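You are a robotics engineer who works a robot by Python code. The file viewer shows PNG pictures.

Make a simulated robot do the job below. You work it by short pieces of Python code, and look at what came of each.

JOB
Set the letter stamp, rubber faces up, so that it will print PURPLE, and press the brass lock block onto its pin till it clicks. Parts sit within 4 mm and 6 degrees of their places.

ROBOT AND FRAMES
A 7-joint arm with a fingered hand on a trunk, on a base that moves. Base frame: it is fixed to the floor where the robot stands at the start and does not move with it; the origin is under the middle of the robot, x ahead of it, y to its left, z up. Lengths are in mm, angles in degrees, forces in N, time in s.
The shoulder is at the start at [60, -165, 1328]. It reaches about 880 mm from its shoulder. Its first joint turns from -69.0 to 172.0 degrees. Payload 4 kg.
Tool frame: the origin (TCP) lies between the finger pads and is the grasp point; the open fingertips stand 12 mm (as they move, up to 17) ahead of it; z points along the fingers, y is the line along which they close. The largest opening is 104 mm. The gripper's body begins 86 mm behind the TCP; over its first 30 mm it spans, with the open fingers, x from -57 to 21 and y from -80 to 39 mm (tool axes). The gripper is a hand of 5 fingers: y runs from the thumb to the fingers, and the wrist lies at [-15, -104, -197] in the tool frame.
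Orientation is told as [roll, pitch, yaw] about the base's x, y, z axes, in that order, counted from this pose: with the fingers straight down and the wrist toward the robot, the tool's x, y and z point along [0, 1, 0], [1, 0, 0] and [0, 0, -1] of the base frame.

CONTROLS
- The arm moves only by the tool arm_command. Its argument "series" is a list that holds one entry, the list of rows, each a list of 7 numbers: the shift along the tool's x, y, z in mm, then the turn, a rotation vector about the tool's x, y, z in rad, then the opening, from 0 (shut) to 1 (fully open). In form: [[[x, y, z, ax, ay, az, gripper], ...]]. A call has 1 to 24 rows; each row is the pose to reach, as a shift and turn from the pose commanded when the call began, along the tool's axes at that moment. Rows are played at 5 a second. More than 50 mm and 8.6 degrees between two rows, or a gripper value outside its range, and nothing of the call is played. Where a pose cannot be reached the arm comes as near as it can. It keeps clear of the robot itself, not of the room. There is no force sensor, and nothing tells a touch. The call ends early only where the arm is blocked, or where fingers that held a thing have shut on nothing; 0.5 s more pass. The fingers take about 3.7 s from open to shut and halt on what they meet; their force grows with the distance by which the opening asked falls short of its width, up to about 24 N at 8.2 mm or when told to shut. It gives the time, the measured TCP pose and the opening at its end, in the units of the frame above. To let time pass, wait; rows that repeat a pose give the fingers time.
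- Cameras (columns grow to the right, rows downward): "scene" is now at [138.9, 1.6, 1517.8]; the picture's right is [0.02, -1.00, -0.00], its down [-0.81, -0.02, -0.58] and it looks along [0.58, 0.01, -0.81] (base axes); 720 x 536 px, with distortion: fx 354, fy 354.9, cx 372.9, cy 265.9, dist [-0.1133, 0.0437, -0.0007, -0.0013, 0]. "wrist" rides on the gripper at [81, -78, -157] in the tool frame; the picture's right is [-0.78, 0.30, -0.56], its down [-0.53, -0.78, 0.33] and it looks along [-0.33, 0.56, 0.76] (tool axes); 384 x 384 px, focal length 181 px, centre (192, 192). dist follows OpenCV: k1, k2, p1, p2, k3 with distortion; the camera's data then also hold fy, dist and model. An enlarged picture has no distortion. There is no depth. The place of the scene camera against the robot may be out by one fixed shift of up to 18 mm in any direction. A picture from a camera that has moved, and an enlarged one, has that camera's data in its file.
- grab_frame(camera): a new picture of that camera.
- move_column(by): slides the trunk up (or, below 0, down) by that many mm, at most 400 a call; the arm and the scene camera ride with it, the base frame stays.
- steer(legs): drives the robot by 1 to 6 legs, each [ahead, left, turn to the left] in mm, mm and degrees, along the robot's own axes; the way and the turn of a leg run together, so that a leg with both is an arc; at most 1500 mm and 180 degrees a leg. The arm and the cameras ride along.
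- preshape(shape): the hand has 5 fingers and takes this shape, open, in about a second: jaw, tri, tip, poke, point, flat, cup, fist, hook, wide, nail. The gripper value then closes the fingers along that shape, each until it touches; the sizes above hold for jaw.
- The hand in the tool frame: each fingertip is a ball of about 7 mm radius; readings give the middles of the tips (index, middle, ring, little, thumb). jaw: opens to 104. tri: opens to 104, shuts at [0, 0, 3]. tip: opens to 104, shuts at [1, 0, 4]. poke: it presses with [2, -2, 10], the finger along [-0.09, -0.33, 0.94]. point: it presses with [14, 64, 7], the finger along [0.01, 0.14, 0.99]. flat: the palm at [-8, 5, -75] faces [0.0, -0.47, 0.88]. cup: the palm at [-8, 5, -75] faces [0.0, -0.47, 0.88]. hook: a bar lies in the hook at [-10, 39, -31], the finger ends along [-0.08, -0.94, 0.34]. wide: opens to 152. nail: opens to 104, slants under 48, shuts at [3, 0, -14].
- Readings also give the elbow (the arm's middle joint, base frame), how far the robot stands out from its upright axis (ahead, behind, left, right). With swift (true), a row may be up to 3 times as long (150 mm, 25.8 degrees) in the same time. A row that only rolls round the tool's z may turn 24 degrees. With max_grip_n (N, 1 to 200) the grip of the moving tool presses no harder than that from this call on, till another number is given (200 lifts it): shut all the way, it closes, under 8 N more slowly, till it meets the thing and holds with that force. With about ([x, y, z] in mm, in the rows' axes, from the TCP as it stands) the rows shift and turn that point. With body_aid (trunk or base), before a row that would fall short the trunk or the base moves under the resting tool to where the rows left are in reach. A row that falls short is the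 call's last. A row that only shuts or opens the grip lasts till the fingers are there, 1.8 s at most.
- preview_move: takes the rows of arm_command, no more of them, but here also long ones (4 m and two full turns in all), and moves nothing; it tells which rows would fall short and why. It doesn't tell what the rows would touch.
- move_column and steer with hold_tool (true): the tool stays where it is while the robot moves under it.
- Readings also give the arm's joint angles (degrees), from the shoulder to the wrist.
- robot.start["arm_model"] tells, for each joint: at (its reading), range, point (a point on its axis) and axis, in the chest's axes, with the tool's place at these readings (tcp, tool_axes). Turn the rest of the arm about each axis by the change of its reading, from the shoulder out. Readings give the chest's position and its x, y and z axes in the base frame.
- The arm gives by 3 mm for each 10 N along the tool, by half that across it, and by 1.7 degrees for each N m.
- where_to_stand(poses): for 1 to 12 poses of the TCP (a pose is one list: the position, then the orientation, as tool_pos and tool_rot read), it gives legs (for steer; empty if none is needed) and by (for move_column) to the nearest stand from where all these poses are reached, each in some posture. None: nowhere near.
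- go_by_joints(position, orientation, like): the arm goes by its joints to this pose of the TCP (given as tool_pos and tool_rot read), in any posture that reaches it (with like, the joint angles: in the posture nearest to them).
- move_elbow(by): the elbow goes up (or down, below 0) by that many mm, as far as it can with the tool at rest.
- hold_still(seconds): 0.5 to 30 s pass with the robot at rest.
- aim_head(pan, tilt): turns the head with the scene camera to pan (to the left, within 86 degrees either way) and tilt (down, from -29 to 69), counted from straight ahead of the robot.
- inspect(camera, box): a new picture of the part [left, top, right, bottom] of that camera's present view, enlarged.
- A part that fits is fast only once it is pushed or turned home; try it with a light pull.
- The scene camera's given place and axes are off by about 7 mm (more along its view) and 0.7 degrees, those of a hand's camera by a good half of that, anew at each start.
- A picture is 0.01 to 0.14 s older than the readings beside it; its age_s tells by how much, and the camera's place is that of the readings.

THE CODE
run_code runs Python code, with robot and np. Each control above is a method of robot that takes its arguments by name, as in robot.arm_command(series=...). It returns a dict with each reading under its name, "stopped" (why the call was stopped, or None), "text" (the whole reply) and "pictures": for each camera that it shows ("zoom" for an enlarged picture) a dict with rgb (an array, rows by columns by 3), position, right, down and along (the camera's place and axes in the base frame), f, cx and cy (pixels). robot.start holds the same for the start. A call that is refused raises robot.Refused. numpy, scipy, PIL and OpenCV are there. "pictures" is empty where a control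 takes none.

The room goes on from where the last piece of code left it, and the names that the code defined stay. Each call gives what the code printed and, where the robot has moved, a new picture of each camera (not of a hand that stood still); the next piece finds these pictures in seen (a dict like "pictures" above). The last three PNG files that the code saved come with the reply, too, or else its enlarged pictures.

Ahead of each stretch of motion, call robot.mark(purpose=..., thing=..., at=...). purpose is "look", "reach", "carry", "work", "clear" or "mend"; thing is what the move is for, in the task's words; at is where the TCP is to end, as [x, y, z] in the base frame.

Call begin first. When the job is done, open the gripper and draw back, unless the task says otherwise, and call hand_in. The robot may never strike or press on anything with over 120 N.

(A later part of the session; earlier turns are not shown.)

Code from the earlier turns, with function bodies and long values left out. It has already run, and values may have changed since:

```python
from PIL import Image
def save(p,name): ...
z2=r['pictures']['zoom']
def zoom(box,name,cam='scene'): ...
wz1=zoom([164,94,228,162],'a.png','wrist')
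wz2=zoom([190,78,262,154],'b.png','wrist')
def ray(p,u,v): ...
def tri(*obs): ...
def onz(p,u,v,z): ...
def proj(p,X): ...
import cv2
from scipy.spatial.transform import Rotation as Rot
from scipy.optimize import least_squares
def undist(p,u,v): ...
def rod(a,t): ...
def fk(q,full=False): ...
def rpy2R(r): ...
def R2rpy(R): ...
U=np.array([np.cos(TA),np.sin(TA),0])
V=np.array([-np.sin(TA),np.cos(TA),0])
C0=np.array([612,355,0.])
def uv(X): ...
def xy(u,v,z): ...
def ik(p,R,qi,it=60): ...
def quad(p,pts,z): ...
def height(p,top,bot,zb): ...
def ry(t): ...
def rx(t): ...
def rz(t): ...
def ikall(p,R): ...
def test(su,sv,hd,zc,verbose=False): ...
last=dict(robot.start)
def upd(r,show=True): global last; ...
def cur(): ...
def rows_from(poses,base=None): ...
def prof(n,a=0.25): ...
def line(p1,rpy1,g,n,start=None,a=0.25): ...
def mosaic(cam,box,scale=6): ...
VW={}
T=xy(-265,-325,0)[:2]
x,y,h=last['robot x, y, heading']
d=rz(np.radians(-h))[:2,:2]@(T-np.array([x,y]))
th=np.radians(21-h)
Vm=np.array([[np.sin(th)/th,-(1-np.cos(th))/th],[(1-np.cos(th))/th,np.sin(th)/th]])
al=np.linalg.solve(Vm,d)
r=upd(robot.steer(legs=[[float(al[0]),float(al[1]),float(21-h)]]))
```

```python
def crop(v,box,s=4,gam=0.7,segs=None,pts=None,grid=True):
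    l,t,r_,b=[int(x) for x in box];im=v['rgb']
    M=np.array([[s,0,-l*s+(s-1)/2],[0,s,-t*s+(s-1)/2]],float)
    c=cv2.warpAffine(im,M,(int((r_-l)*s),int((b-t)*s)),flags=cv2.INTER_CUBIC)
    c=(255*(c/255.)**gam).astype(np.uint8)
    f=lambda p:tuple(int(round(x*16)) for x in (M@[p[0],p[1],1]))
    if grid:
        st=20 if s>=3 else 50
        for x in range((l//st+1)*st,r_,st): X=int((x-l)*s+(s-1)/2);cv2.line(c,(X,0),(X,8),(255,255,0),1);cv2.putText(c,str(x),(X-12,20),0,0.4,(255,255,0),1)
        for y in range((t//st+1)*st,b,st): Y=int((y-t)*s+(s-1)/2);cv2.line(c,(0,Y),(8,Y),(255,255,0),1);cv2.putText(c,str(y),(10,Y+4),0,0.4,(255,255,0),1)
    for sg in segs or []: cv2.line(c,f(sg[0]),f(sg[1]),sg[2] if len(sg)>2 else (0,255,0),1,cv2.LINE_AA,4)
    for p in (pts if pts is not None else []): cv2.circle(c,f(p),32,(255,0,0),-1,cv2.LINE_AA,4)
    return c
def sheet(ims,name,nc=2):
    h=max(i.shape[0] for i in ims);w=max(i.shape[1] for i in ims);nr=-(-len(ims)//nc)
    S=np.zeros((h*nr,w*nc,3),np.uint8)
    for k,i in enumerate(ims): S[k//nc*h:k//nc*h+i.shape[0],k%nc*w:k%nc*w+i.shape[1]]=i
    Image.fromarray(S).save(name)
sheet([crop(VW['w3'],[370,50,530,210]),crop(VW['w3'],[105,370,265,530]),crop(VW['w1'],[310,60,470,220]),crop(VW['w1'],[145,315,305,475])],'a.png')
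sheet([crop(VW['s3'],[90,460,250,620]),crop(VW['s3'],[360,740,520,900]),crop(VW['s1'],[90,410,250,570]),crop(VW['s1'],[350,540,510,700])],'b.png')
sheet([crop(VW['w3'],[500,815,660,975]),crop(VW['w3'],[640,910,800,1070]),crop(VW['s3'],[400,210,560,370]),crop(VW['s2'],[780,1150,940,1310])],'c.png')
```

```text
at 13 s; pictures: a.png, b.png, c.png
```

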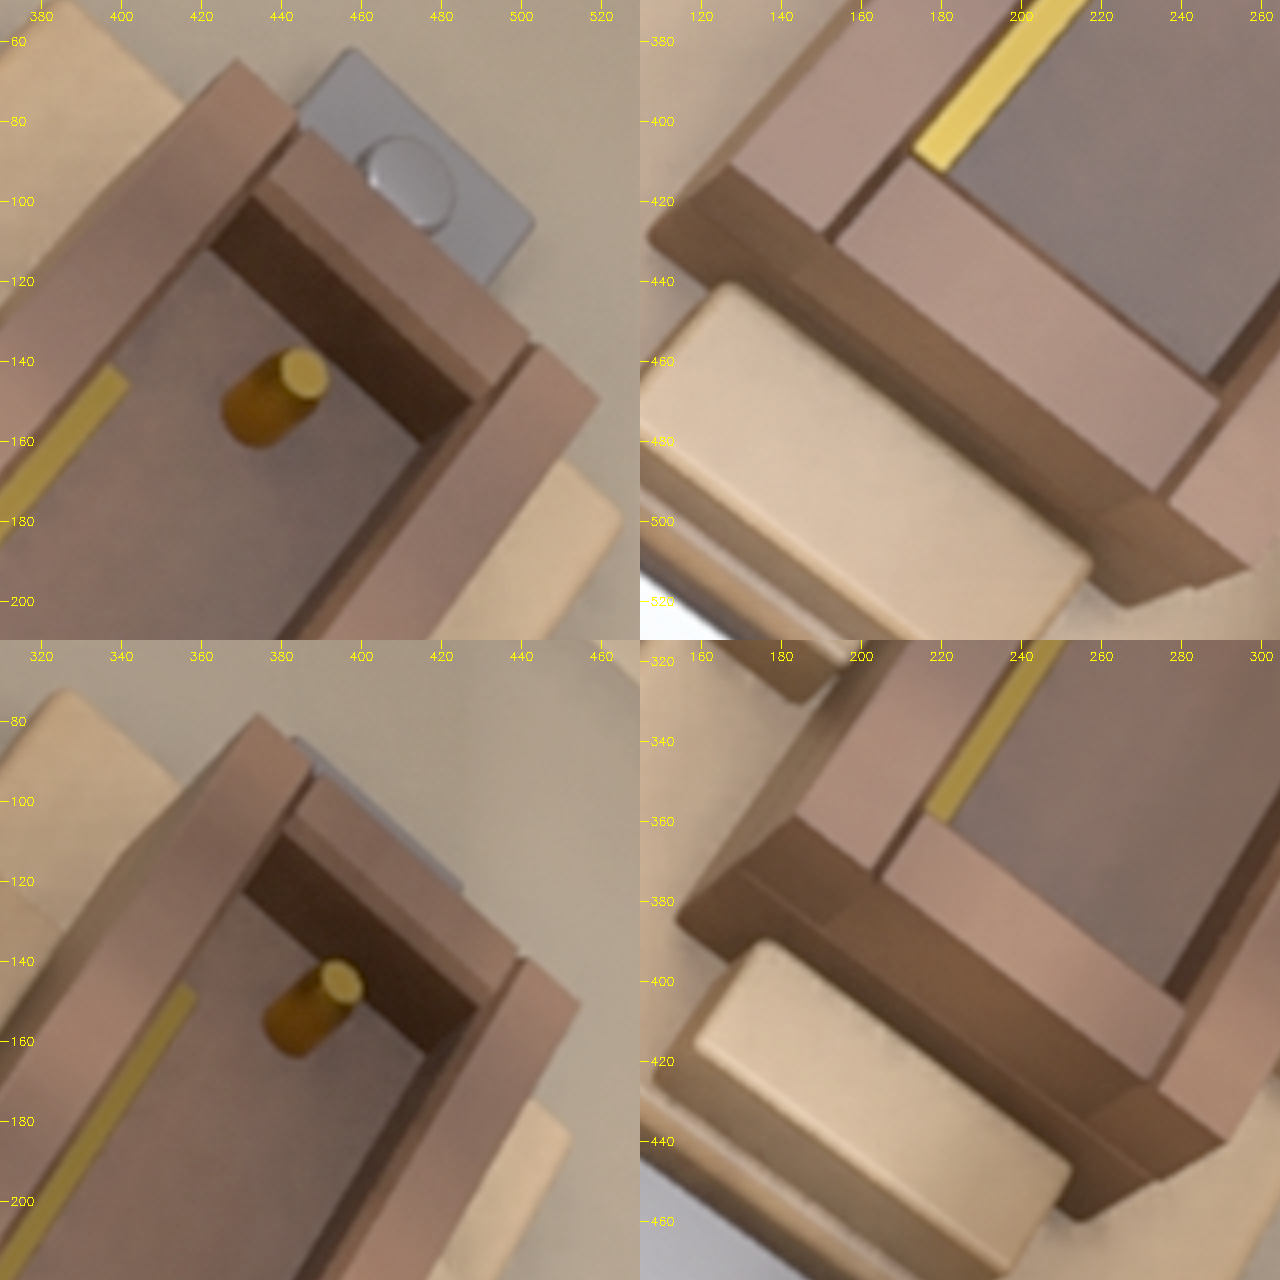

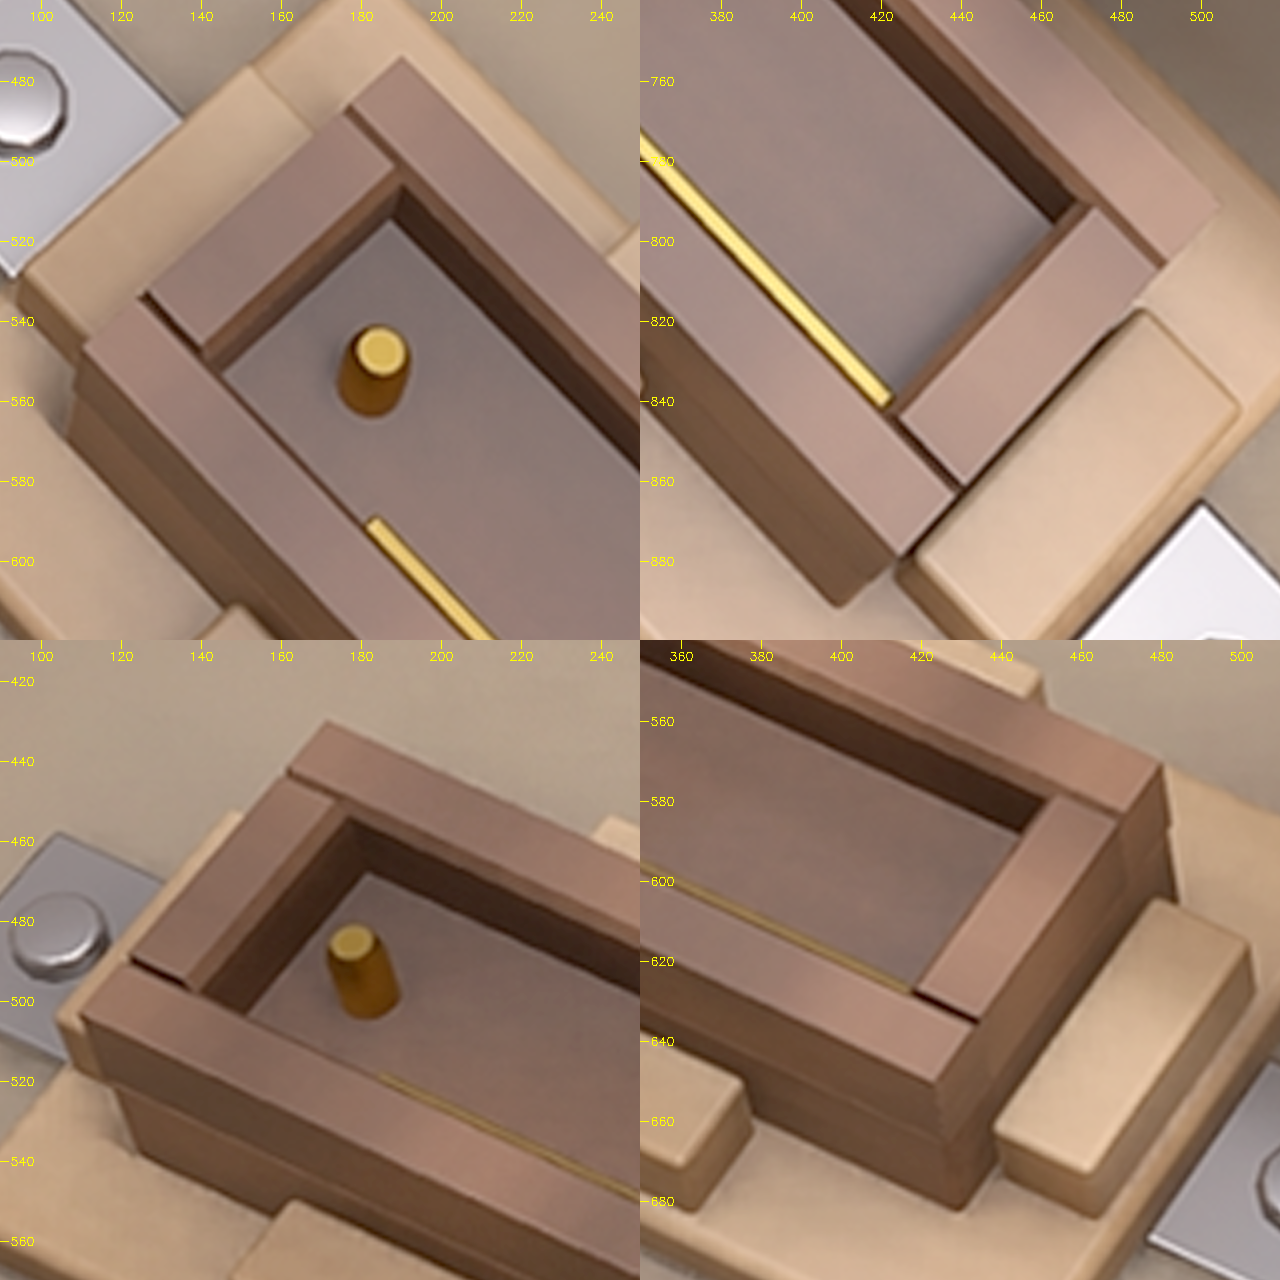

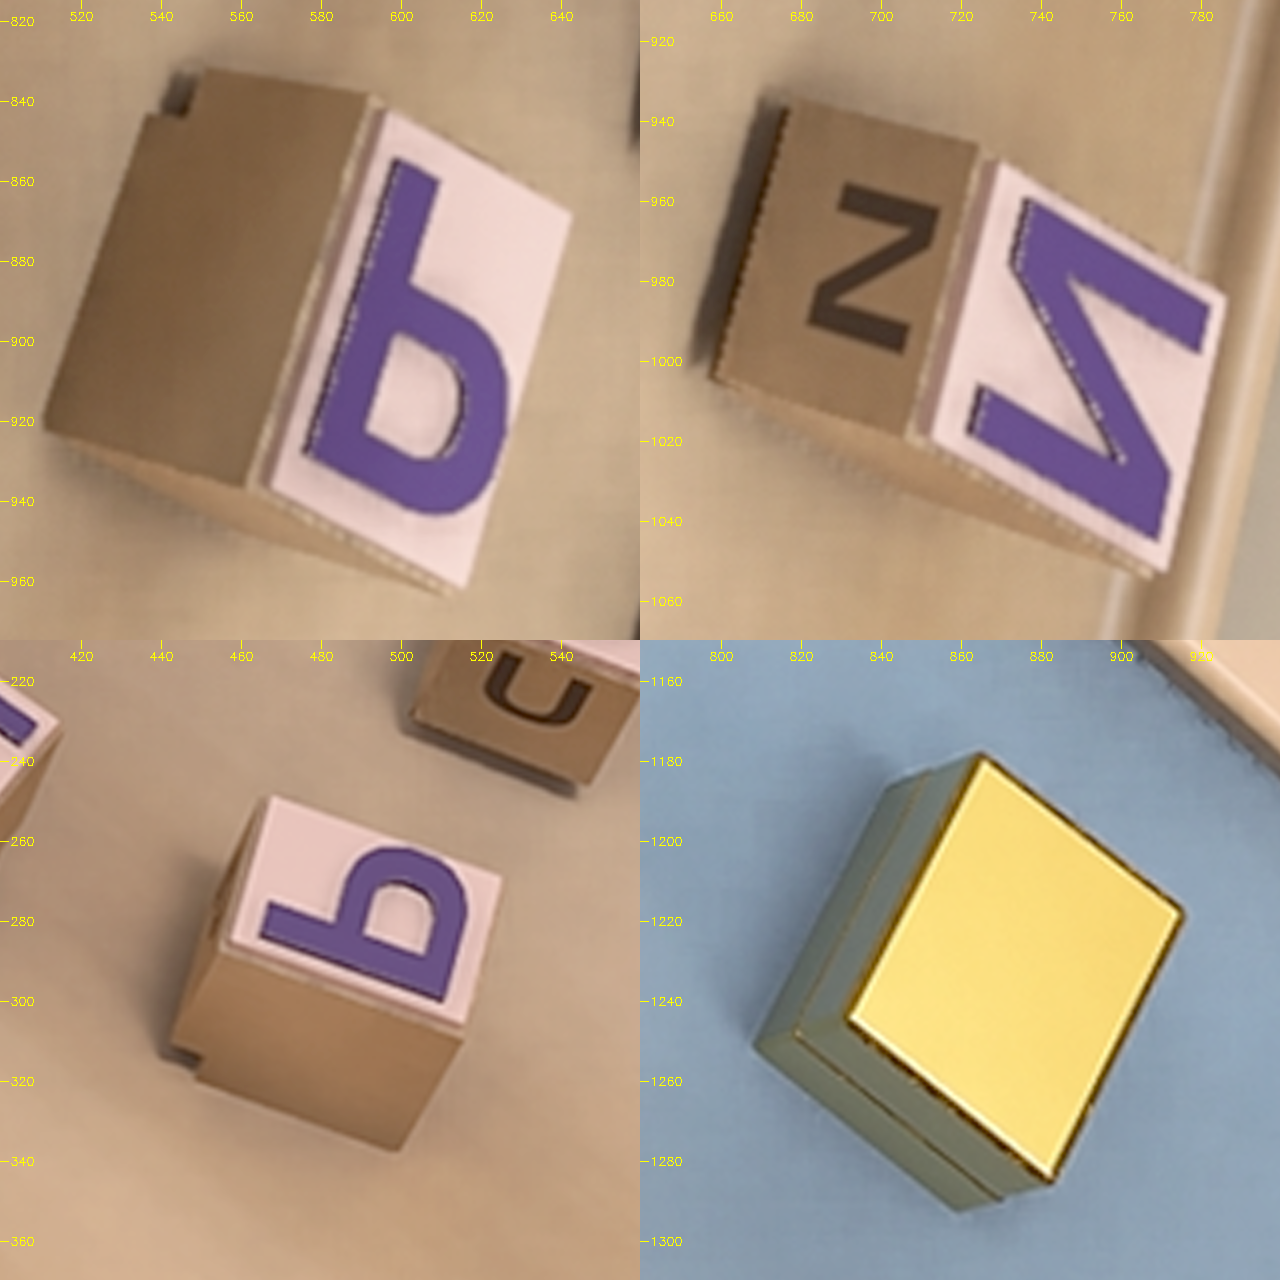

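```python
RT=np.stack([U,V,[0,0,1]],1)
PAR=dict(scene=np.zeros(6),wrist=np.zeros(6),H=np.array([80,-161,0,835.]),
 hd=np.array([20.7,74.5,12.6,65.3,1.2,2.5,12.]),pin=np.array([0,55,-3.]),
 bd=np.array([12,9,26,11.5,8.5,1.5]),tray=np.array([810.]))
def cam(vn,P=None):
    P=P or PAR;v=VW[vn];R=np.stack([v['right'],v['down'],v['along']],1)
    if 'R' not in v: u_,_,w_=np.linalg.svd(R);v['R']=u_@w_
    R=v['R'];d=P[v['cam']];o=v['position']+R@d[:3];R=R@Rot.from_rotvec(np.radians(d[3:])).as_matrix()
    e=P.get('v_'+vn)
    if e is not None: o=o+e[:3];R=Rot.from_rotvec(np.radians(e[3:])).as_matrix()@R
    return dict(position=o,right=R[:,0],down=R[:,1],along=R[:,2],f=v['f'],cx=v['cx'],cy=v['cy'])
def Hw(L,P=None):
    P=P or PAR;h=P['H'];return (np.asarray(L)@rz(np.radians(h[2])).T+[h[0],h[1],h[3]])@RT.T+C0
def hloc(n,P):
    oa,ob,ia,ib,ch,cz,dp=P['hd']
    if n=='pin': return P['pin']
    if n=='pinb': return np.r_[P['pin'][:2],-dp]
    k,c=n.split('_');sa=1 if c[0]=='B' else -1;sb=1 if c[1]=='L' else -1
    a,b,z=dict(o=(oa,ob,0),i=(ia+ch,ob,0),eo=(ia,ob,0),ei=(ia,ib+ch,0),c=(ia,ib,-cz),f=(ia,ib,-dp))[k]
    return np.array([sa*a,sb*b,z])
PTS=[]
def addc(vn,l,t,d):
    for n,(X,Y) in d.items(): PTS.append((vn,n,np.array([l+(X%640-1.5)/4,t+(Y%640-1.5)/4])))
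addc('w3',370,50,dict(o_FL=(236,59),o_BL=(601,398),i_FL=(298,117),i_BL=(538,344),eo_BL=(530,333),ei_BL=(490,386),c_BL=(474,402),f_BL=(421,444),pin=(304,372),pinb=(255,412)))
addc('w3',105,370,dict(o_FR=(732,163),o_BR=(1251,567),i_FR=(821,232),eo_FR=(834,242),eo_BR=(1153,491),i_BR=(1168,503),ei_BR=(1219,402),ei_FR=(909,157)))
addc('w1',310,60,dict(o_FL=(258,713),o_BL=(581,1005),i_FL=(314,763),i_BL=(526,957),c_BL=(478,1007),f_BL=(425,1053),pin=(342,982)))
addc('w1',145,315,dict(o_FR=(795,815),o_BR=(1227,1140),i_FR=(869,869),eo_FR=(881,878),eo_BR=(1148,1080),i_BR=(1160,1089),ei_BR=(1186,1013),ei_FR=(926,812)))
addc('s3',90,460,dict(o_BL=(402,56),o_FL=(83,347),i_BL=(352,103),i_FL=(137,298),eo_FL=(146,291),ei_BL=(394,166),ei_FL=(200,347),c_BL=(401,185),f_BL=(390,220),pin=(380,351)))
addc('s3',360,740,dict(o_BR=(1219,205),o_FR=(898,555),i_BR=(1168,261),i_FR=(953,494),eo_FR=(963,485),ei_FR=(898,416),ei_BR=(1097,206)))
addc('s1',90,410,dict(o_BL=(326,720),o_FL=(79,1014),i_BL=(287,772),eo_FL=(132,955),ei_FL=(184,980),ei_BL=(334,801),c_BL=(352,818),f_BL=(368,872),pin=(351,942)))
addc('s1',350,540,dict(o_BR=(1163,763),o_FR=(935,1083),i_BR=(1126,813),i_FR=(975,1025),eo_FR=(980,1019),ei_FR=(917,988),ei_BR=(1057,793)))
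def asview(z,camn,rd):
    o=dict(z);o['cx']-=.5;o['cy']-=.5;o.update(cam=camn,tool=(np.array(rd['tool_pos']),rpy2R(rd['tool_rot'])),tips=np.array(rd['fingertips']));return o
VW['w0a']=asview(wz1,'wrist',robot.start);VW['w0b']=asview(wz2,'wrist',robot.start)
for n,p in dict(o_BL=(169,35),o_BR=(339,287),pin=(163,73)).items(): PTS.append(('w0a',n,np.array(p,float)))
FREE={'rf':dict(s1=(522,709),s2=(499,852),s3=(507,964),w1=(109,497),w3=(30,570)),
'rb':dict(s1=(554,665),s2=(537,805),s3=(549,916),w1=(172,540),w3=(104,622)),
'lf':dict(s1=(69,498),s2=(58,455),s3=(54,489),w3=(457.7,61.3)),'lb':dict(s1=(104,457.5),s2=(97,416),s3=(97,451),w3=(503.6,105)),
'Nbr':dict(s2=(873,365),w3=(771.3,1053),w1=(726,869)),'Nfl':dict(s2=(808,386),w3=(730,949.6),w1=(689,791)),
'P2a':dict(s2=(749,440),w3=(642.6,868)),'P1a':dict(s1=(387,201),s2=(438,202),s3=(467.4,248.5)),'P1c':dict(s1=(438,231),s2=(485,246),s3=(515,305.5))}
for k,d in FREE.items():
    PAR['x_'+k]=tri(*[(VW[v],*p) for v,p in d.items()])[0]
    for v,p in d.items(): PTS.append((v,'x_'+k,np.array(p,float)))
TIPO=[('w1',0,(423,441)),('w3',0,(585,291)),('s1',0,(561,458)),('s1',1,(709,504)),('s3',0,(507,589)),('s3',1,(664,697)),('s2',0,(669,705)),('s2',1,(826,813))]
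for v in ('s1','s2','s3','w1','w3'): PAR['v_'+v]=np.zeros(6)
def wpt(n,P): return P[n] if n.startswith('x_') else Hw(hloc(n,P),P)
def solve(keys,resf,loss='soft_l1',cov=False):
    sz=[len(PAR[k]) for k in keys];ix=np.cumsum([0]+sz)
    def un(x):
        P=dict(PAR)
        for i,k in enumerate(keys): P[k]=x[ix[i]:ix[i+1]]
        return P
    s=least_squares(lambda x:resf(un(x)),np.concatenate([PAR[k] for k in keys]),loss=loss,f_scale=1.5,x_scale='jac',max_nfev=40)
    PAR.update(un(s.x.copy()))
    C=np.linalg.pinv(s.jac.T@s.jac);sd=np.sqrt(np.diag(C))
    return s,{k:sd[ix[i]:ix[i+1]] for i,k in enumerate(keys)}
def priors(P):
    r=[P['scene']/[10,10,12,.7,.7,.7],P['wrist']/[3,3,4,.4,.4,.4]]
    for k in P:
        if k.startswith('v_'): r.append(P[k]/[.4,.4,.4,.07,.07,.07])
    return r
def res1(P):
    C={v:cam(v,P) for v in VW};r=[]
    for v,n,p in PTS: r.append((proj(C[v],wpt(n,P))-p)/(1.0 if n.startswith('x_') or v=='w0a' else 0.5))
    for v,i,p in TIPO:
        t,R=VW[v]['tool'];r.append((proj(C[v],t+R@VW[v]['tips'][i])-p)/3)
    return np.concatenate(r+priors(P))
keys=[k for k in PAR if k not in('bd','tray')]
s,sd=solve(keys,res1)
for k in keys: print(k,PAR[k] if not k.startswith('x_') else uv(PAR[k]),'+-',sd[k])
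print(np.sqrt(np.mean(s.fun**2)))
for (v,n,p),e in zip(PTS+TIPO,s.fun.reshape(-1,2)):
    if np.abs(e).max()>1.3: print(v,n,e)
```

```text
scene [-3.54  8.37 -2.43 -0.24 -0.19 -0.52] +- [1.58 2.14 1.85 0.17 0.15 0.15]
wrist [ 1.37  2.55 -3.79  0.06 -0.05  0.18] +- [0.81 0.81 1.08 0.11 0.13 0.15]
H [  55.28 -174.31    0.04  853.51] +- [0.48 0.51 0.15 1.15]
hd [20.11 71.63 12.28 63.73  1.14  1.78 10.55] +- [0.07 0.19 0.05 0.18 0.06 0.19 0.19]
pin [ 0.01 54.55 -1.88] +- [0.1  0.2  0.25]
x_rf [  44.04 -281.24  824.96] +- [0.71 0.42 1.37]
x_rb [  66.22 -281.19  824.83] +- [0.75 0.43 1.41]
x_lf [ 43.58 -67.83 823.83] +- [0.68 0.75 1.45]
x_lb [ 66.51 -67.49 823.37] +- [0.76 0.77 1.5 ]
x_Nbr [ 280.02 -275.92  852.89] +- [1.59 0.79 1.74]
x_Nfl [ 252.62 -262.47  856.9 ] +- [1.74 0.74 1.95]
x_P2a [ 217.3  -258.86  856.46] +- [1.92 0.69 2.67]
x_P1a [ 220.79 -110.39  853.05] +- [1.35 0.79 1.89]
x_P1c [ 218.93 -136.61  849.  ] +- [1.94 0.76 2.31]
v_s1 [ 0.11 -0.25  0.09 -0.1  -0.08 -0.03] +- [0.4  0.44 0.4  0.08 0.07 0.06]
v_s2 [ 0.01  0.01  0.   -0.    0.02  0.03] +- [0.38 0.38 0.38 0.05 0.05 0.06]
v_s3 [-0.22  0.17 -0.1   0.05  0.08  0.01] +- [0.42 0.41 0.39 0.06 0.06 0.05]
v_w1 [ 0.13  0.19 -0.32 -0.01 -0.01 -0.05] +- [0.33 0.35 0.39 0.05 0.06 0.06]
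v_w3 [ 0.14 -0.3   0.59  0.04 -0.03 -0.01] +- [0.35 0.38 0.47 0.06 0.06 0.05]
4.643882373780174
s3 ei_BR [-1.87 -0.11]
s1 i_BL [-0.13 -1.6 ]
s1 eo_FL [-1.66 -0.02]
s1 c_BL [-1.56 -0.21]
s1 x_rf [1.45 0.25]
w1 x_rb [-1.33 -0.3 ]
s2 x_Nfl [ 0.05 -1.5 ]
w1 x_Nfl [-0.08 -1.51]
s2 x_P1c [0.02 3.16]
s3 x_P1c [ 0.61 -2.56]
w1 0 [-2.06  1.03]
s1 0 [1.83 1.82]
s1 1 [-17.16 -43.49]
s3 1 [ -0.02 -41.86]
s2 0 [0.11 2.19]
s2 1 [  1.51 -39.3 ]
at 13 s; pictures: none, as the robot has not moved
```

```python
TIPO=[(v,4 if i==1 else i,p) for v,i,p in TIPO]
s,sd=solve(keys,res1,loss='linear')
for k in keys: print(k,PAR[k] if not k.startswith('x_') else uv(PAR[k]),'+-',sd[k])
print(np.sqrt(np.mean(s.fun**2)),s.nfev)
for (v,n,p),e in zip(PTS+TIPO,s.fun.reshape(-1,2)):
    if np.abs(e).max()>1.3: print(v,n,e)
```

```text
scene [-4.96 11.91 -4.88  0.01  0.   -0.36] +- [1.31 1.79 1.49 0.15 0.11 0.13]
wrist [ 0.68  2.08 -5.53 -0.12  0.02  0.39] +- [0.67 0.65 0.83 0.08 0.11 0.13]
H [  54.99 -175.29   -0.23  853.8 ] +- [0.39 0.41 0.12 0.92]
hd [20.15 71.75 12.32 63.86  1.13  1.78 10.55] +- [0.06 0.15 0.04 0.15 0.05 0.18 0.17]
pin [ 0.01 54.64 -1.86] +- [0.1  0.18 0.24]
x_rf [  43.24 -282.33  825.11] +- [0.54 0.34 1.15]
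x_rb [  65.51 -282.39  824.99] +- [0.59 0.34 1.18]
x_lf [ 43.81 -68.55 824.08] +- [0.62 0.63 1.24]
x_lb [ 66.79 -68.32 823.63] +- [0.67 0.64 1.26]
x_Nbr [ 279.96 -278.13  853.  ] +- [1.4  0.6  1.54]
x_Nfl [ 252.45 -264.56  857.09] +- [1.27 0.53 1.47]
x_P2a [ 216.75 -260.86  857.13] +- [1.71 0.55 2.41]
x_P1a [ 221.13 -111.93  853.81] +- [1.26 0.62 1.72]
x_P1c [ 218.99 -138.26  850.08] +- [1.21 0.58 1.7 ]
v_s1 [ 0.02 -0.29  0.01 -0.08 -0.02 -0.04] +- [0.39 0.39 0.39 0.06 0.05 0.05]
v_s2 [ 0.01  0.03 -0.03  0.01  0.01  0.02] +- [0.38 0.38 0.38 0.05 0.05 0.05]
v_s3 [-0.16  0.24  0.01  0.05  0.04  0.02] +- [0.38 0.38 0.38 0.05 0.05 0.05]
v_w1 [-0.03  0.19 -0.3  -0.01  0.01 -0.05] +- [0.31 0.32 0.33 0.05 0.06 0.05]
v_w3 [ 0.24 -0.25  0.46  0.04 -0.04 -0.01] +- [0.33 0.32 0.33 0.05 0.06 0.05]
0.6627823788098958 4
s3 ei_BR [-1.67 -0.09]
s1 i_BL [ 0.09 -1.39]
s1 eo_FL [-1.64 -0.01]
s1 c_BL [-1.43 -0.1 ]
s1 x_rf [1.3  0.43]
s2 x_Nfl [ 0.08 -1.45]
w1 x_Nfl [-0.11 -1.42]
s2 x_P1c [-0.02  2.69]
s3 x_P1c [ 0.75 -2.34]
w3 0 [ 0.77 -1.4 ]
s3 0 [-1.73 -1.9 ]
s2 4 [1.74 0.91]
at 13 s; pictures: none, as the robot has not moved
```

```python
from scipy.ndimage import map_coordinates,gaussian_filter1d
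# block local frame: x toward the letter's top, y left, z up from its bottom
def Bw(name,L,P=None):
    P=P or PAR;b=P['b_'+name];L=np.asarray(L,float)
    if len(b)==3: return (L@rz(np.radians(b[2])).T+[b[0],b[1],P['tray'][0]])@RT.T+C0
    R=Rot.from_euler('zyx',[b[2],b[5],b[4]],degrees=True).as_matrix()
    return (L@R.T+[b[0],b[1],b[3]])@RT.T+C0
SQ=np.array([[1,1],[-1,1],[-1,-1],[1,-1.]]);NR=np.array([[0,1,0],[-1,0,0],[0,-1,0],[1,0,0.]])
def bedges(P):
    a,b,h,pa,pb,ph=P['bd'];E=[]
    for i in range(4): E.append([[*(SQ[i]*[pa,pb]),h+ph],[*(SQ[(i+1)%4]*[pa,pb]),h+ph]])
    for i in range(4): E.append([[*(SQ[i]*[a,b]),4],[*(SQ[i]*[a,b]),h]])
    for i in range(4):
        e=np.array([[*(SQ[i]*[a,b]),0],[*(SQ[(i+1)%4]*[a,b]),0]]);e[:,0]=np.maximum(e[:,0],-a+3.5);E.append(e)
    return np.array(E)
def hedges(P):
    oa,ob,ia,ib,ch,cz,dp=P['hd'];E=[]
    for s_ in(1,-1):
        E+=[[[s_*oa,-ob,0],[s_*oa,ob,0]],[[s_*(ia+ch),-ib,0],[s_*(ia+ch),ib,0]],[[s_*ia,-ib+6,-dp],[s_*ia,ib-6,-dp]]]
    for s_ in(1,-1):
        E+=[[[-ia,s_*ob,0],[ia,s_*ob,0]],[[-ia,s_*(ib+ch),0],[ia,s_*(ib+ch),0]],[[-ia+4,s_*ib,-dp],[ia-4,s_*ib,-dp]]]
    return np.array(E)
def oedges(o,P):
    if o=='H': return Hw(hedges(P),P)
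    if o.startswith('K'): return Bw(o,kedges(P),P)
    return Bw(o,bedges(P),P)
def visible(o,c):
    if o=='H':
        loc=rz(-np.radians(PAR['H'][2]))@(uv(c['position'])-[PAR['H'][0],PAR['H'][1],PAR['H'][3]]);ids=[0,1,3,4,6,7,9,10]
        if loc[0]<12-0.15*loc[2] and -loc[0]<1.5*loc[2]: ids.append(2)
        if loc[1]<64-0.15*loc[2]: ids.append(8)
        if loc[1]>-64+0.15*loc[2]: ids.append(11)
        return ids
    O=Bw(o,[0,0,0]);A=Bw(o,np.eye(3))-O;loc=A@(c['position']-O);d=np.linalg.norm(loc)
    fv=[(loc@NR[i]-(9 if i%2==0 else 12))/d for i in range(4)];ids=[0,1,2,3]
    for i in range(4):
        if max(fv[i],fv[i-1])>0.12 and not(0<min(fv[i],fv[i-1])<0.06): ids.append(4+i)
        if fv[i]>0.15 and (i!=1 or o.startswith('K')): ids.append(8+i)
    return ids
def findedge(img,p,q,w,mode=0,inside=None,nch=2,thr=2.5,trim=0.12):
    L=np.linalg.norm(q-p)
    if L<10: return []
    t=(q-p)/L;n=np.array([-t[1],t[0]])
    if inside is not None and (inside-p)@n<0: n=-n
    off=np.arange(-w-3,w+3.01,0.25);out=[];bs=np.linspace(trim,1-trim,nch+1)
    for a,b in zip(bs[:-1],bs[1:]):
        ss=np.linspace(a*L,b*L,max(4,int((b-a)*L)))
        G=p+ss[:,None,None]*t+off[None,:,None]*n
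        if G.min()<1 or G[...,0].max()>img.shape[1]-2 or G[...,1].max()>img.shape[0]-2: continue
        I=np.stack([map_coordinates(img[...,k],[G[...,1],G[...,0]],order=1,output=float) for k in range(3)],-1)
        g=gaussian_filter1d(I,3,axis=1,order=1)*4;g=np.median(g,0)
        sc=g[:,2]*.6+g[:,1]*.4 if mode==1 else np.linalg.norm(g,axis=1)/1.732
        if mode==1:
            pr=np.median(I,0);k8=np.clip(np.arange(len(off))-10,0,None);sc=sc*(pr[k8,2]<pr[k8,0]*1.05)
        sc=sc*(np.abs(off)<=w);i=int(np.argmax(sc*np.exp(-0.5*(off/(1.2*w))**2)))
        while 0<i<len(sc)-1 and max(sc[i-1],sc[i+1])>sc[i]: i+=1 if sc[i+1]>sc[i-1] else -1
        if sc[i]<thr or abs(off[i])>=w-.1: continue
        d=off[i]+0.125*(sc[i-1]-sc[i+1])/(sc[i-1]-2*sc[i]+sc[i+1]-1e-9)
        out.append(p+t*ss.mean()+n*d)
    return out
EO={}
def detect(vn,o,w=3,skip=(),only=None):
    c=cam(vn);E=proj(c,oedges(o,PAR));ids=[];pts=[]
    for i in (only if only is not None else visible(o,c)):
        if i in skip: continue
        top=o!='H' and i<4 and not o.startswith('K')
        for m in findedge(VW[vn]['rgb'],E[i,0],E[i,1],w,1 if top else 0,E[:4,0].mean(0) if top else None,nch=(8 if i<6 else 2) if o=='H' else (3 if i<4 else 2),thr=5 if top else 2.5,trim=0.05 if o=='H' and i<6 else .12):
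            mk=VW[vn].get('mask')
            if mk is not None and mk[int(m[1]),int(m[0])]: continue
            ids.append(i);pts.append(m)
    EO[vn,o]=(np.array(ids,int),np.array(pts).reshape(-1,2))
def eres(P,pairs,sig=0.4):
    C={};OE={};r=[]
    for vn,o in pairs:
        if vn not in C: C[vn]=cam(vn,P)
        if o not in OE: OE[o]=oedges(o,P)
        ids,m=EO[vn,o];E=proj(C[vn],OE[o][ids]);t=E[:,1]-E[:,0];t/=np.linalg.norm(t,axis=1)[:,None];d=m-E[:,0]
        r.append((t[:,0]*d[:,1]-t[:,1]*d[:,0])/sig)
    return r
def show(vn,o,size=160,s=4,extra=(),gam=0.8):
    c=cam(vn);E=proj(c,oedges(o,PAR));m=E.reshape(-1,2).mean(0);sg=[];pts=[]
    for oo in (o,*extra):
        E=proj(c,oedges(oo,PAR));sg+=[E[i] for i in visible(oo,c)]
        if (vn,oo) in EO: pts+=list(EO[vn,oo][1])
    return crop(VW[vn],[m[0]-size/2,m[1]-size/2,int(m[0]-size/2)+size,int(m[1]-size/2)+size],s,gam,sg,pts)
PAR['tray']=np.array([827.]);PAR['bd']=np.array([12,9,25,11.5,8.5,1.5])
init={'B':(411,99,-3),'U':(512,140,25),'F':(615,232,-1),'R':(736,347,18),'N':(840,374,5),'E':(358,195,-3),'P1':(462,224,-64),'L':(575,351,206),'S':(649,406,5),'P2':(760,470,-84)}
for k,(a,b,y) in init.items(): PAR['b_'+k]=np.r_[uv(onz(cam('s2'),a,b,853.5))[:2],y]
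PAR['b_P2'][:2]=uv(onz(cam('w3'),606,901,853.5))[:2]
for k in init:
    vn='s2' if k!='P2' else 'w3'
    for w in (5,3):
        detect(vn,k,w,only=[0,1,2,3]);solve(['b_'+k],lambda P:np.concatenate(eres(P,[(vn,k)])))
    print(k,PAR['b_'+k])
sheet([show('s2',k,130,2.5) for k in init]+[show('w3',k,160,2) for k in('P2','N','R','S')]+[show('w1','N',130,2.5),show('s1','P1',130,2.5)],'a.png',4)
```

```text
B [252.1  -72.52   4.38]
U [ 266.34 -115.38   22.13]
F [ 259.87 -171.62    4.45]
R [ 249.67 -235.2    16.52]
N [ 267.64 -270.77    4.54]
E [200.26 -85.9    6.26]
P1 [ 219.08 -125.4   -63.99]
L [ 203.66 -192.1   203.98]
S [ 204.37 -225.89    4.2 ]
P2 [ 212.05 -271.96  -84.05]
at 13 s; pictures: a.png
```

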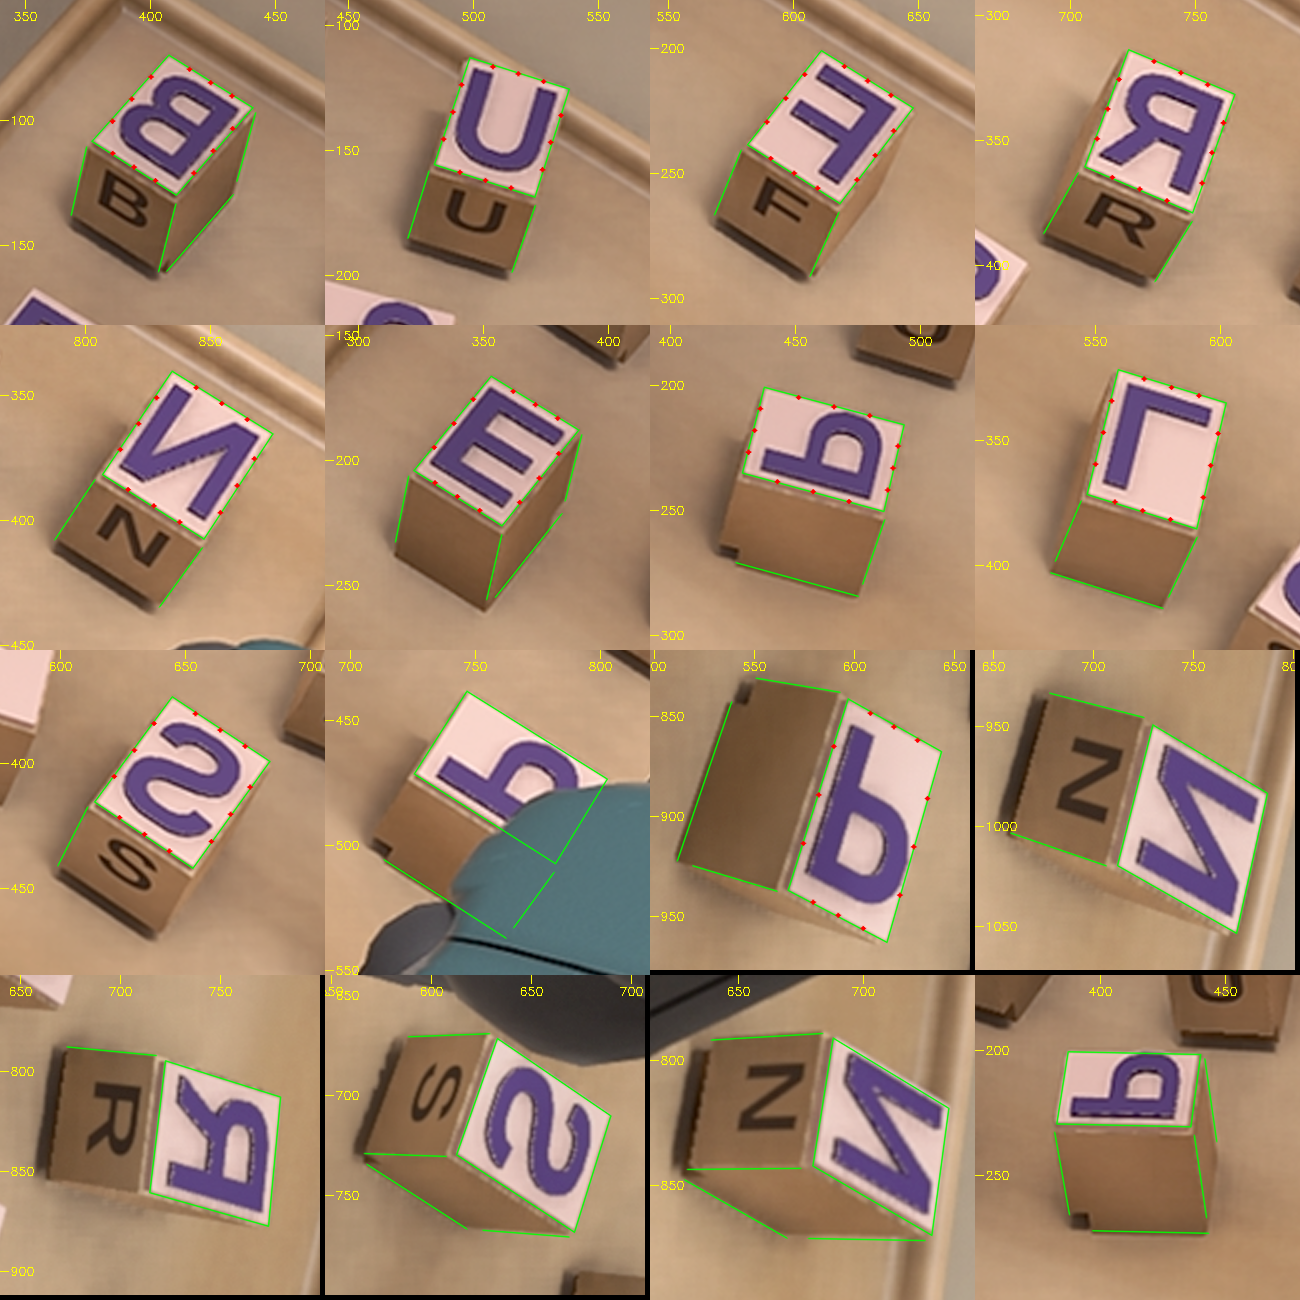

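```python
PAR['b_E'][2]+=180
VW['s0']=asview(z2,'scene',robot.start);PAR['v_s0']=np.zeros(6);PAR['v_w2']=np.zeros(6)
PAIRS=[('s0',k) for k in init]+[('s2',k) for k in init if k!='P2']+[('s1',k) for k in('B','U','E','P1')]+[('s3',k) for k in('B','U','E','P1','F')]+[('w3',k) for k in('P2','N','R','S')]+[('w1','N')]+[(v,'H') for v in('s1','s2','s3','w1','w2','w3','w0a')]+[('w0b',k) for k in('E','P1','L','P2','S')]
PTS=[p for p in PTS if p[1] not in('x_Nbr','x_Nfl','x_P2a','x_P1a','x_P1c')]
for k in('x_Nbr','x_Nfl','x_P2a','x_P1a','x_P1c'): PAR.pop(k)
def resall(P): return np.concatenate([res1(P)]+eres(P,PAIRS))
def ba(pr=True):
    keys=[k for k in PAR if not k.startswith('b_') or any(o==k[2:] for v,o in PAIRS)]
    keys=[k for k in keys if not k.startswith('v_') or any(v==k[2:] for v,o in PAIRS)]
    s,sd=solve(keys,resall)
    if pr:
        for k in keys: print(k,PAR[k] if not k.startswith('x_') else uv(PAR[k]),'+-',sd[k])
        print('rms',np.sqrt(np.mean(s.fun**2)),'med',np.median(np.abs(s.fun)),s.nfev)
for w in (3,2):
    for v,o in PAIRS: detect(v,o,w)
    ba(w==2)
sheet([show('w3','H',480,1.4),show('s3','H',480,1.4),show('w2','H',420,1.6),show('w0a','H',340,1.9)],'a.png')
```

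```text
scene [-6.15 11.64 -6.71  0.01  0.1  -0.28] +- [0.77 0.79 1.21 0.07 0.08 0.09]
wrist [ 0.24  1.06 -6.8  -0.25  0.05  0.45] +- [0.5  0.63 0.88 0.06 0.06 0.08]
H [  54.51 -175.29   -0.34  854.56] +- [0.37 0.33 0.1  0.95]
hd [20.3  71.93 12.32 64.    1.12  1.92 10.79] +- [0.04 0.12 0.03 0.11 0.03 0.17 0.07]
pin [ 0.02 54.76 -2.04] +- [0.1  0.17 0.23]
bd [11.9   8.99 15.81 11.33  8.36 11.67] +- [0.03 0.02 0.04 0.03 0.02 0.04]
tray [827.78] +- [1.01]
x_rf [  42.56 -282.45  825.54] +- [0.51 0.35 1.17]
x_rb [  64.84 -282.54  825.45] +- [0.55 0.36 1.2 ]
x_lf [ 43.45 -68.34 824.67] +- [0.57 0.48 1.23]
x_lb [ 66.47 -68.15 824.25] +- [0.63 0.5  1.28]
v_s1 [-0.14 -1.07 -0.   -0.04 -0.    0.01] +- [0.35 0.7  0.36 0.05 0.04 0.04]
v_s2 [-0.2   0.18  0.17  0.03  0.01  0.02] +- [0.33 0.38 0.33 0.05 0.04 0.04]
v_s3 [-0.2   0.43 -0.02  0.06  0.01  0.02] +- [0.36 0.47 0.33 0.05 0.04 0.04]
v_w1 [ 0.15  0.14 -0.06  0.03  0.03 -0.04] +- [0.29 0.29 0.27 0.04 0.05 0.03]
v_w3 [ 0.44 -0.5   0.2   0.13 -0.1   0.05] +- [0.35 0.35 0.28 0.05 0.06 0.03]
b_B [251.26 -73.11   4.2 ] +- [0.63 0.66 0.23]
b_U [ 265.37 -115.93   22.6 ] +- [0.65 0.64 0.23]
b_F [ 258.82 -172.24    4.19] +- [0.65 0.59 0.26]
b_R [ 248.47 -235.83   16.21] +- [0.67 0.56 0.28]
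b_N [ 266.38 -271.47    4.23] +- [0.72 0.57 0.21]
b_E [199.46 -86.3  186.42] +- [0.54 0.58 0.23]
b_P1 [ 218.09 -125.91  -64.46] +- [0.57 0.57 0.26]
b_L [ 202.62 -192.52  203.51] +- [0.57 0.51 0.34]
b_S [ 203.14 -226.42    4.25] +- [0.59 0.5  0.25]
b_P2 [ 210.84 -272.58  -84.29] +- [0.63 0.5  0.32]
v_s0 [ 0.35 -0.08 -0.15 -0.05  0.01 -0.05] +- [0.4  0.38 0.38 0.05 0.04 0.04]
v_w2 [-0.28 -0.24  0.41  0.06 -0.02  0.01] +- [0.33 0.32 0.38 0.06 0.06 0.04]
rms 0.8846241332070283 med 0.33556094741516884 26
at 13 s; pictures: a.png
```

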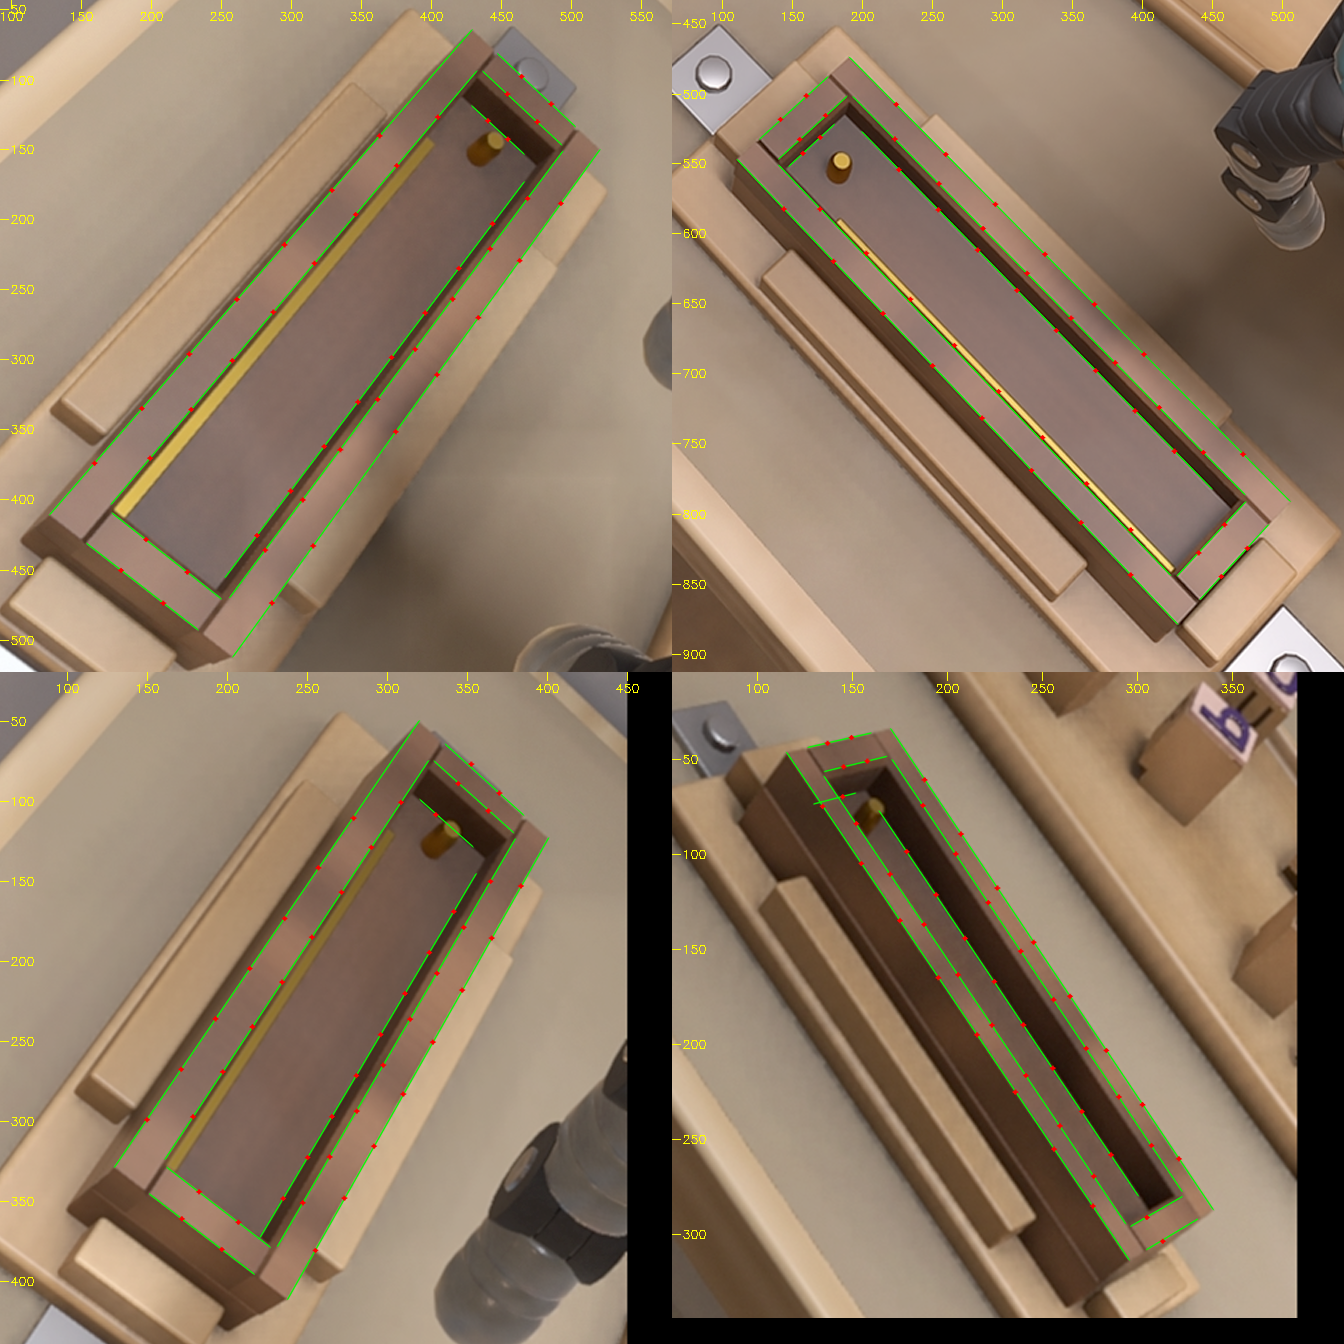

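```python
PAR['bd'][2]+=PAR['bd'][5]-1.5;PAR['bd'][5]=1.5
def priors(P):
    r=[P['scene']/[10,10,12,.7,.7,.7],P['wrist']/[3,3,4,.4,.4,.4],[(P['bd'][5]-1.5)/.01]]
    for k in P:
        if k.startswith('v_'): r.append(P[k]/[.4,.4,.4,.07,.07,.07])
    return r
def totool(X,vn): t,R=VW[vn]['tool'];return (X-t)@R
for n,a,b in [('itip',(423,441),(561,458)),('iDIP',(443,358),(525,444)),('iPIP',(520,277),(499,400)),('tIP',(340,709),(726,498)),('mDIP',(517,494),(622,409))]:
    X,e=tri((cam('w1'),*a),(cam('s1'),*b));print(n,totool(X,'w1'),e)
def tipsegs(vn,r=(6.5,7)):
    t,R=VW[vn]['tool'];c=cam(vn);sg=[]
    for i,rr in zip((0,4),r):
        X=t+R@VW[vn]['tips'][i];d=X-c['position'];d/=np.linalg.norm(d);e1=np.cross(d,[0,0,1.]);e1/=np.linalg.norm(e1);e2=np.cross(d,e1)
        a=np.linspace(0,2*np.pi,25);p=proj(c,X+rr*(np.cos(a)[:,None]*e1+np.sin(a)[:,None]*e2));sg+=[(p[k],p[k+1]) for k in range(24)]
    return sg
sheet([crop(VW['w1'],[350,300,550,500],3,.5,tipsegs('w1')),crop(VW['w1'],[260,600,460,800],3,.5,tipsegs('w1')),crop(VW['s1'],[470,320,770,620],2,.5,tipsegs('s1')),crop(VW['s3'],[440,470,740,770],2,.5,tipsegs('s3'))],'a.png')
```

```text
itip [-0.56 27.06  4.47] [0.14, 0.14]
iDIP [  9.14  34.5  -11.4 ] [0.03, 0.03]
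iPIP [ 11.8   40.48 -34.64] [0.16, 0.16]
tIP [  9.65 -35.49 -18.24] [0.09, 0.09]
mDIP [ -1.17   4.15 -31.91] [0.06, 0.06]
at 13 s; pictures: a.png
```

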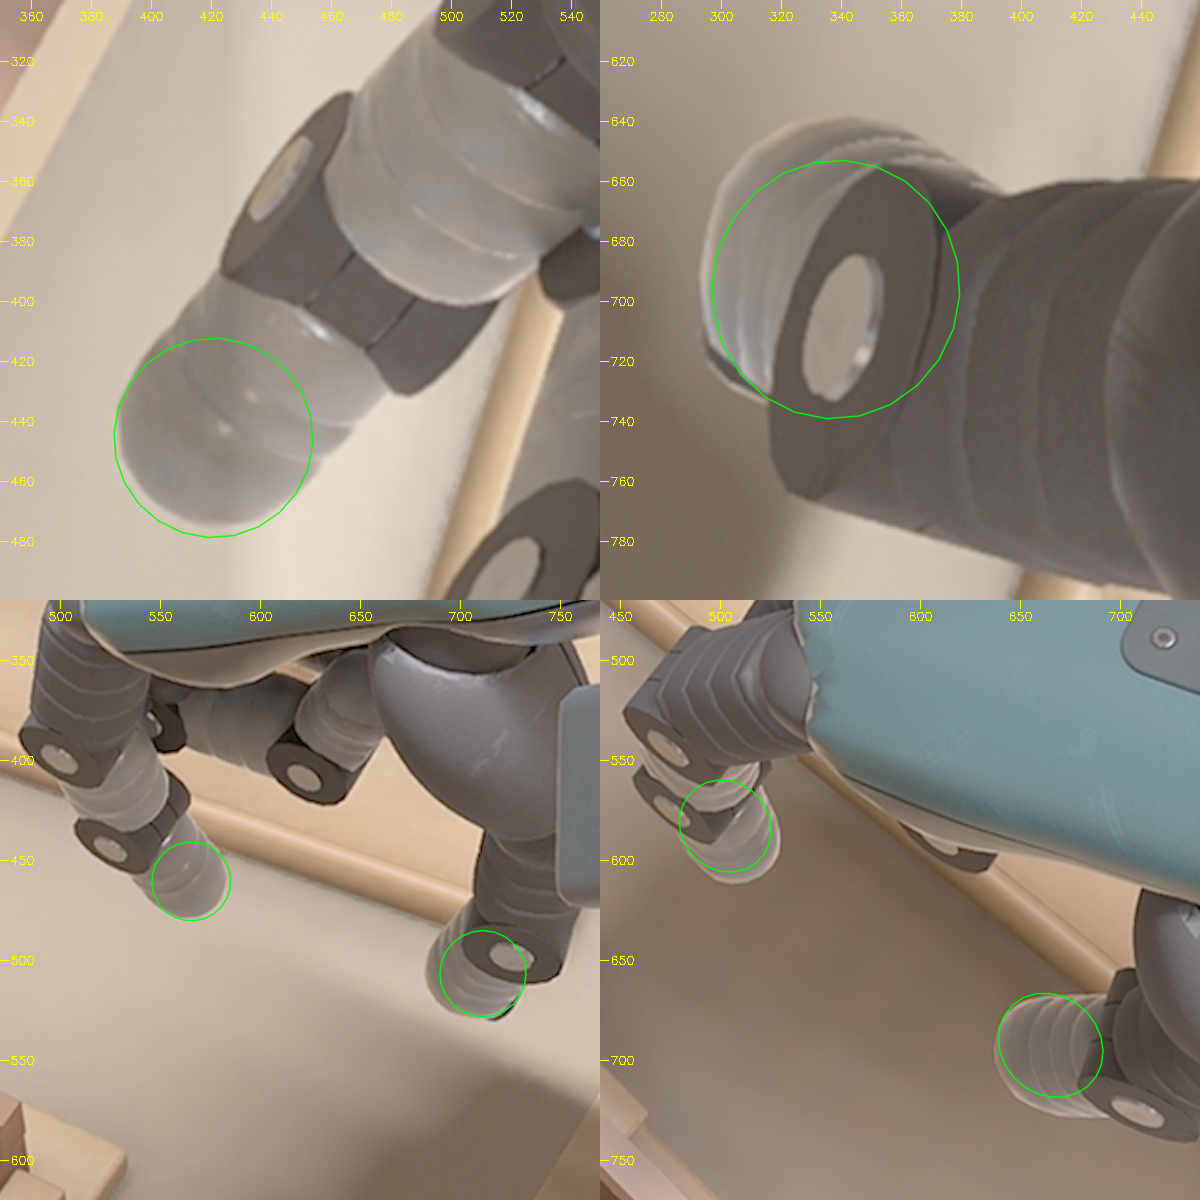

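```python
def go(poses,show_=True,**kw):
    rows=rows_from(poses);return upd(robot.arm_command(series=[rows],**kw),show_)
b=PAR['b_P2'];tgt=xy(b[0],b[1],882)
robot.mark(purpose='reach',thing='letter P',at=[float(x) for x in xy(b[0],b[1],852)])
ps=line(tgt,[0,0,b[2]+180-26],0.30,8)
print(robot.preview_move(series=[rows_from(ps)])['text'])
go(ps);print(tgt,b[2]+154)
VW['w4']=mosaic('wrist',[90,60,240,290]);save(VW['w4'],'a.png')
VW['s4']=mosaic('scene',[392,275,560,445]);save(VW['s4'],'b.png')
```

```text
every row is in reach
fingertips at the last pose, as now bent (base frame): [[690.0, 40.0, 878.0], [688.0, 10.0, 929.0], [702.0, 1.0, 937.0], [712.0, -3.0, 944.0], [672.0, -8.0, 879.0]]
stopped None t 14.7 pos [681.0, 16.6, 883.2] uv [ 210.36 -273.9   883.2 ] rot [-0.1, 0.0, 69.9] w 32.0
  q [-4.7, 77.1, -37.5, 104.0, 96.7, -23.0, -50.0] elbow uv [ 144. -611. 1275.] chest [234.9, 170.4, 1363.3] tips [[-0.2, 23.1, 3.7], [-8.8, -4.4, -46.4], [-24.9, -7.1, -54.6], [-37.2, -7.5, -61.9], [-0.3, -24.2, 3.1]]
[682.01  17.58 882.  ] 69.71445720593816
at 15 s; pictures: scene, wrist, a.png, b.png
```

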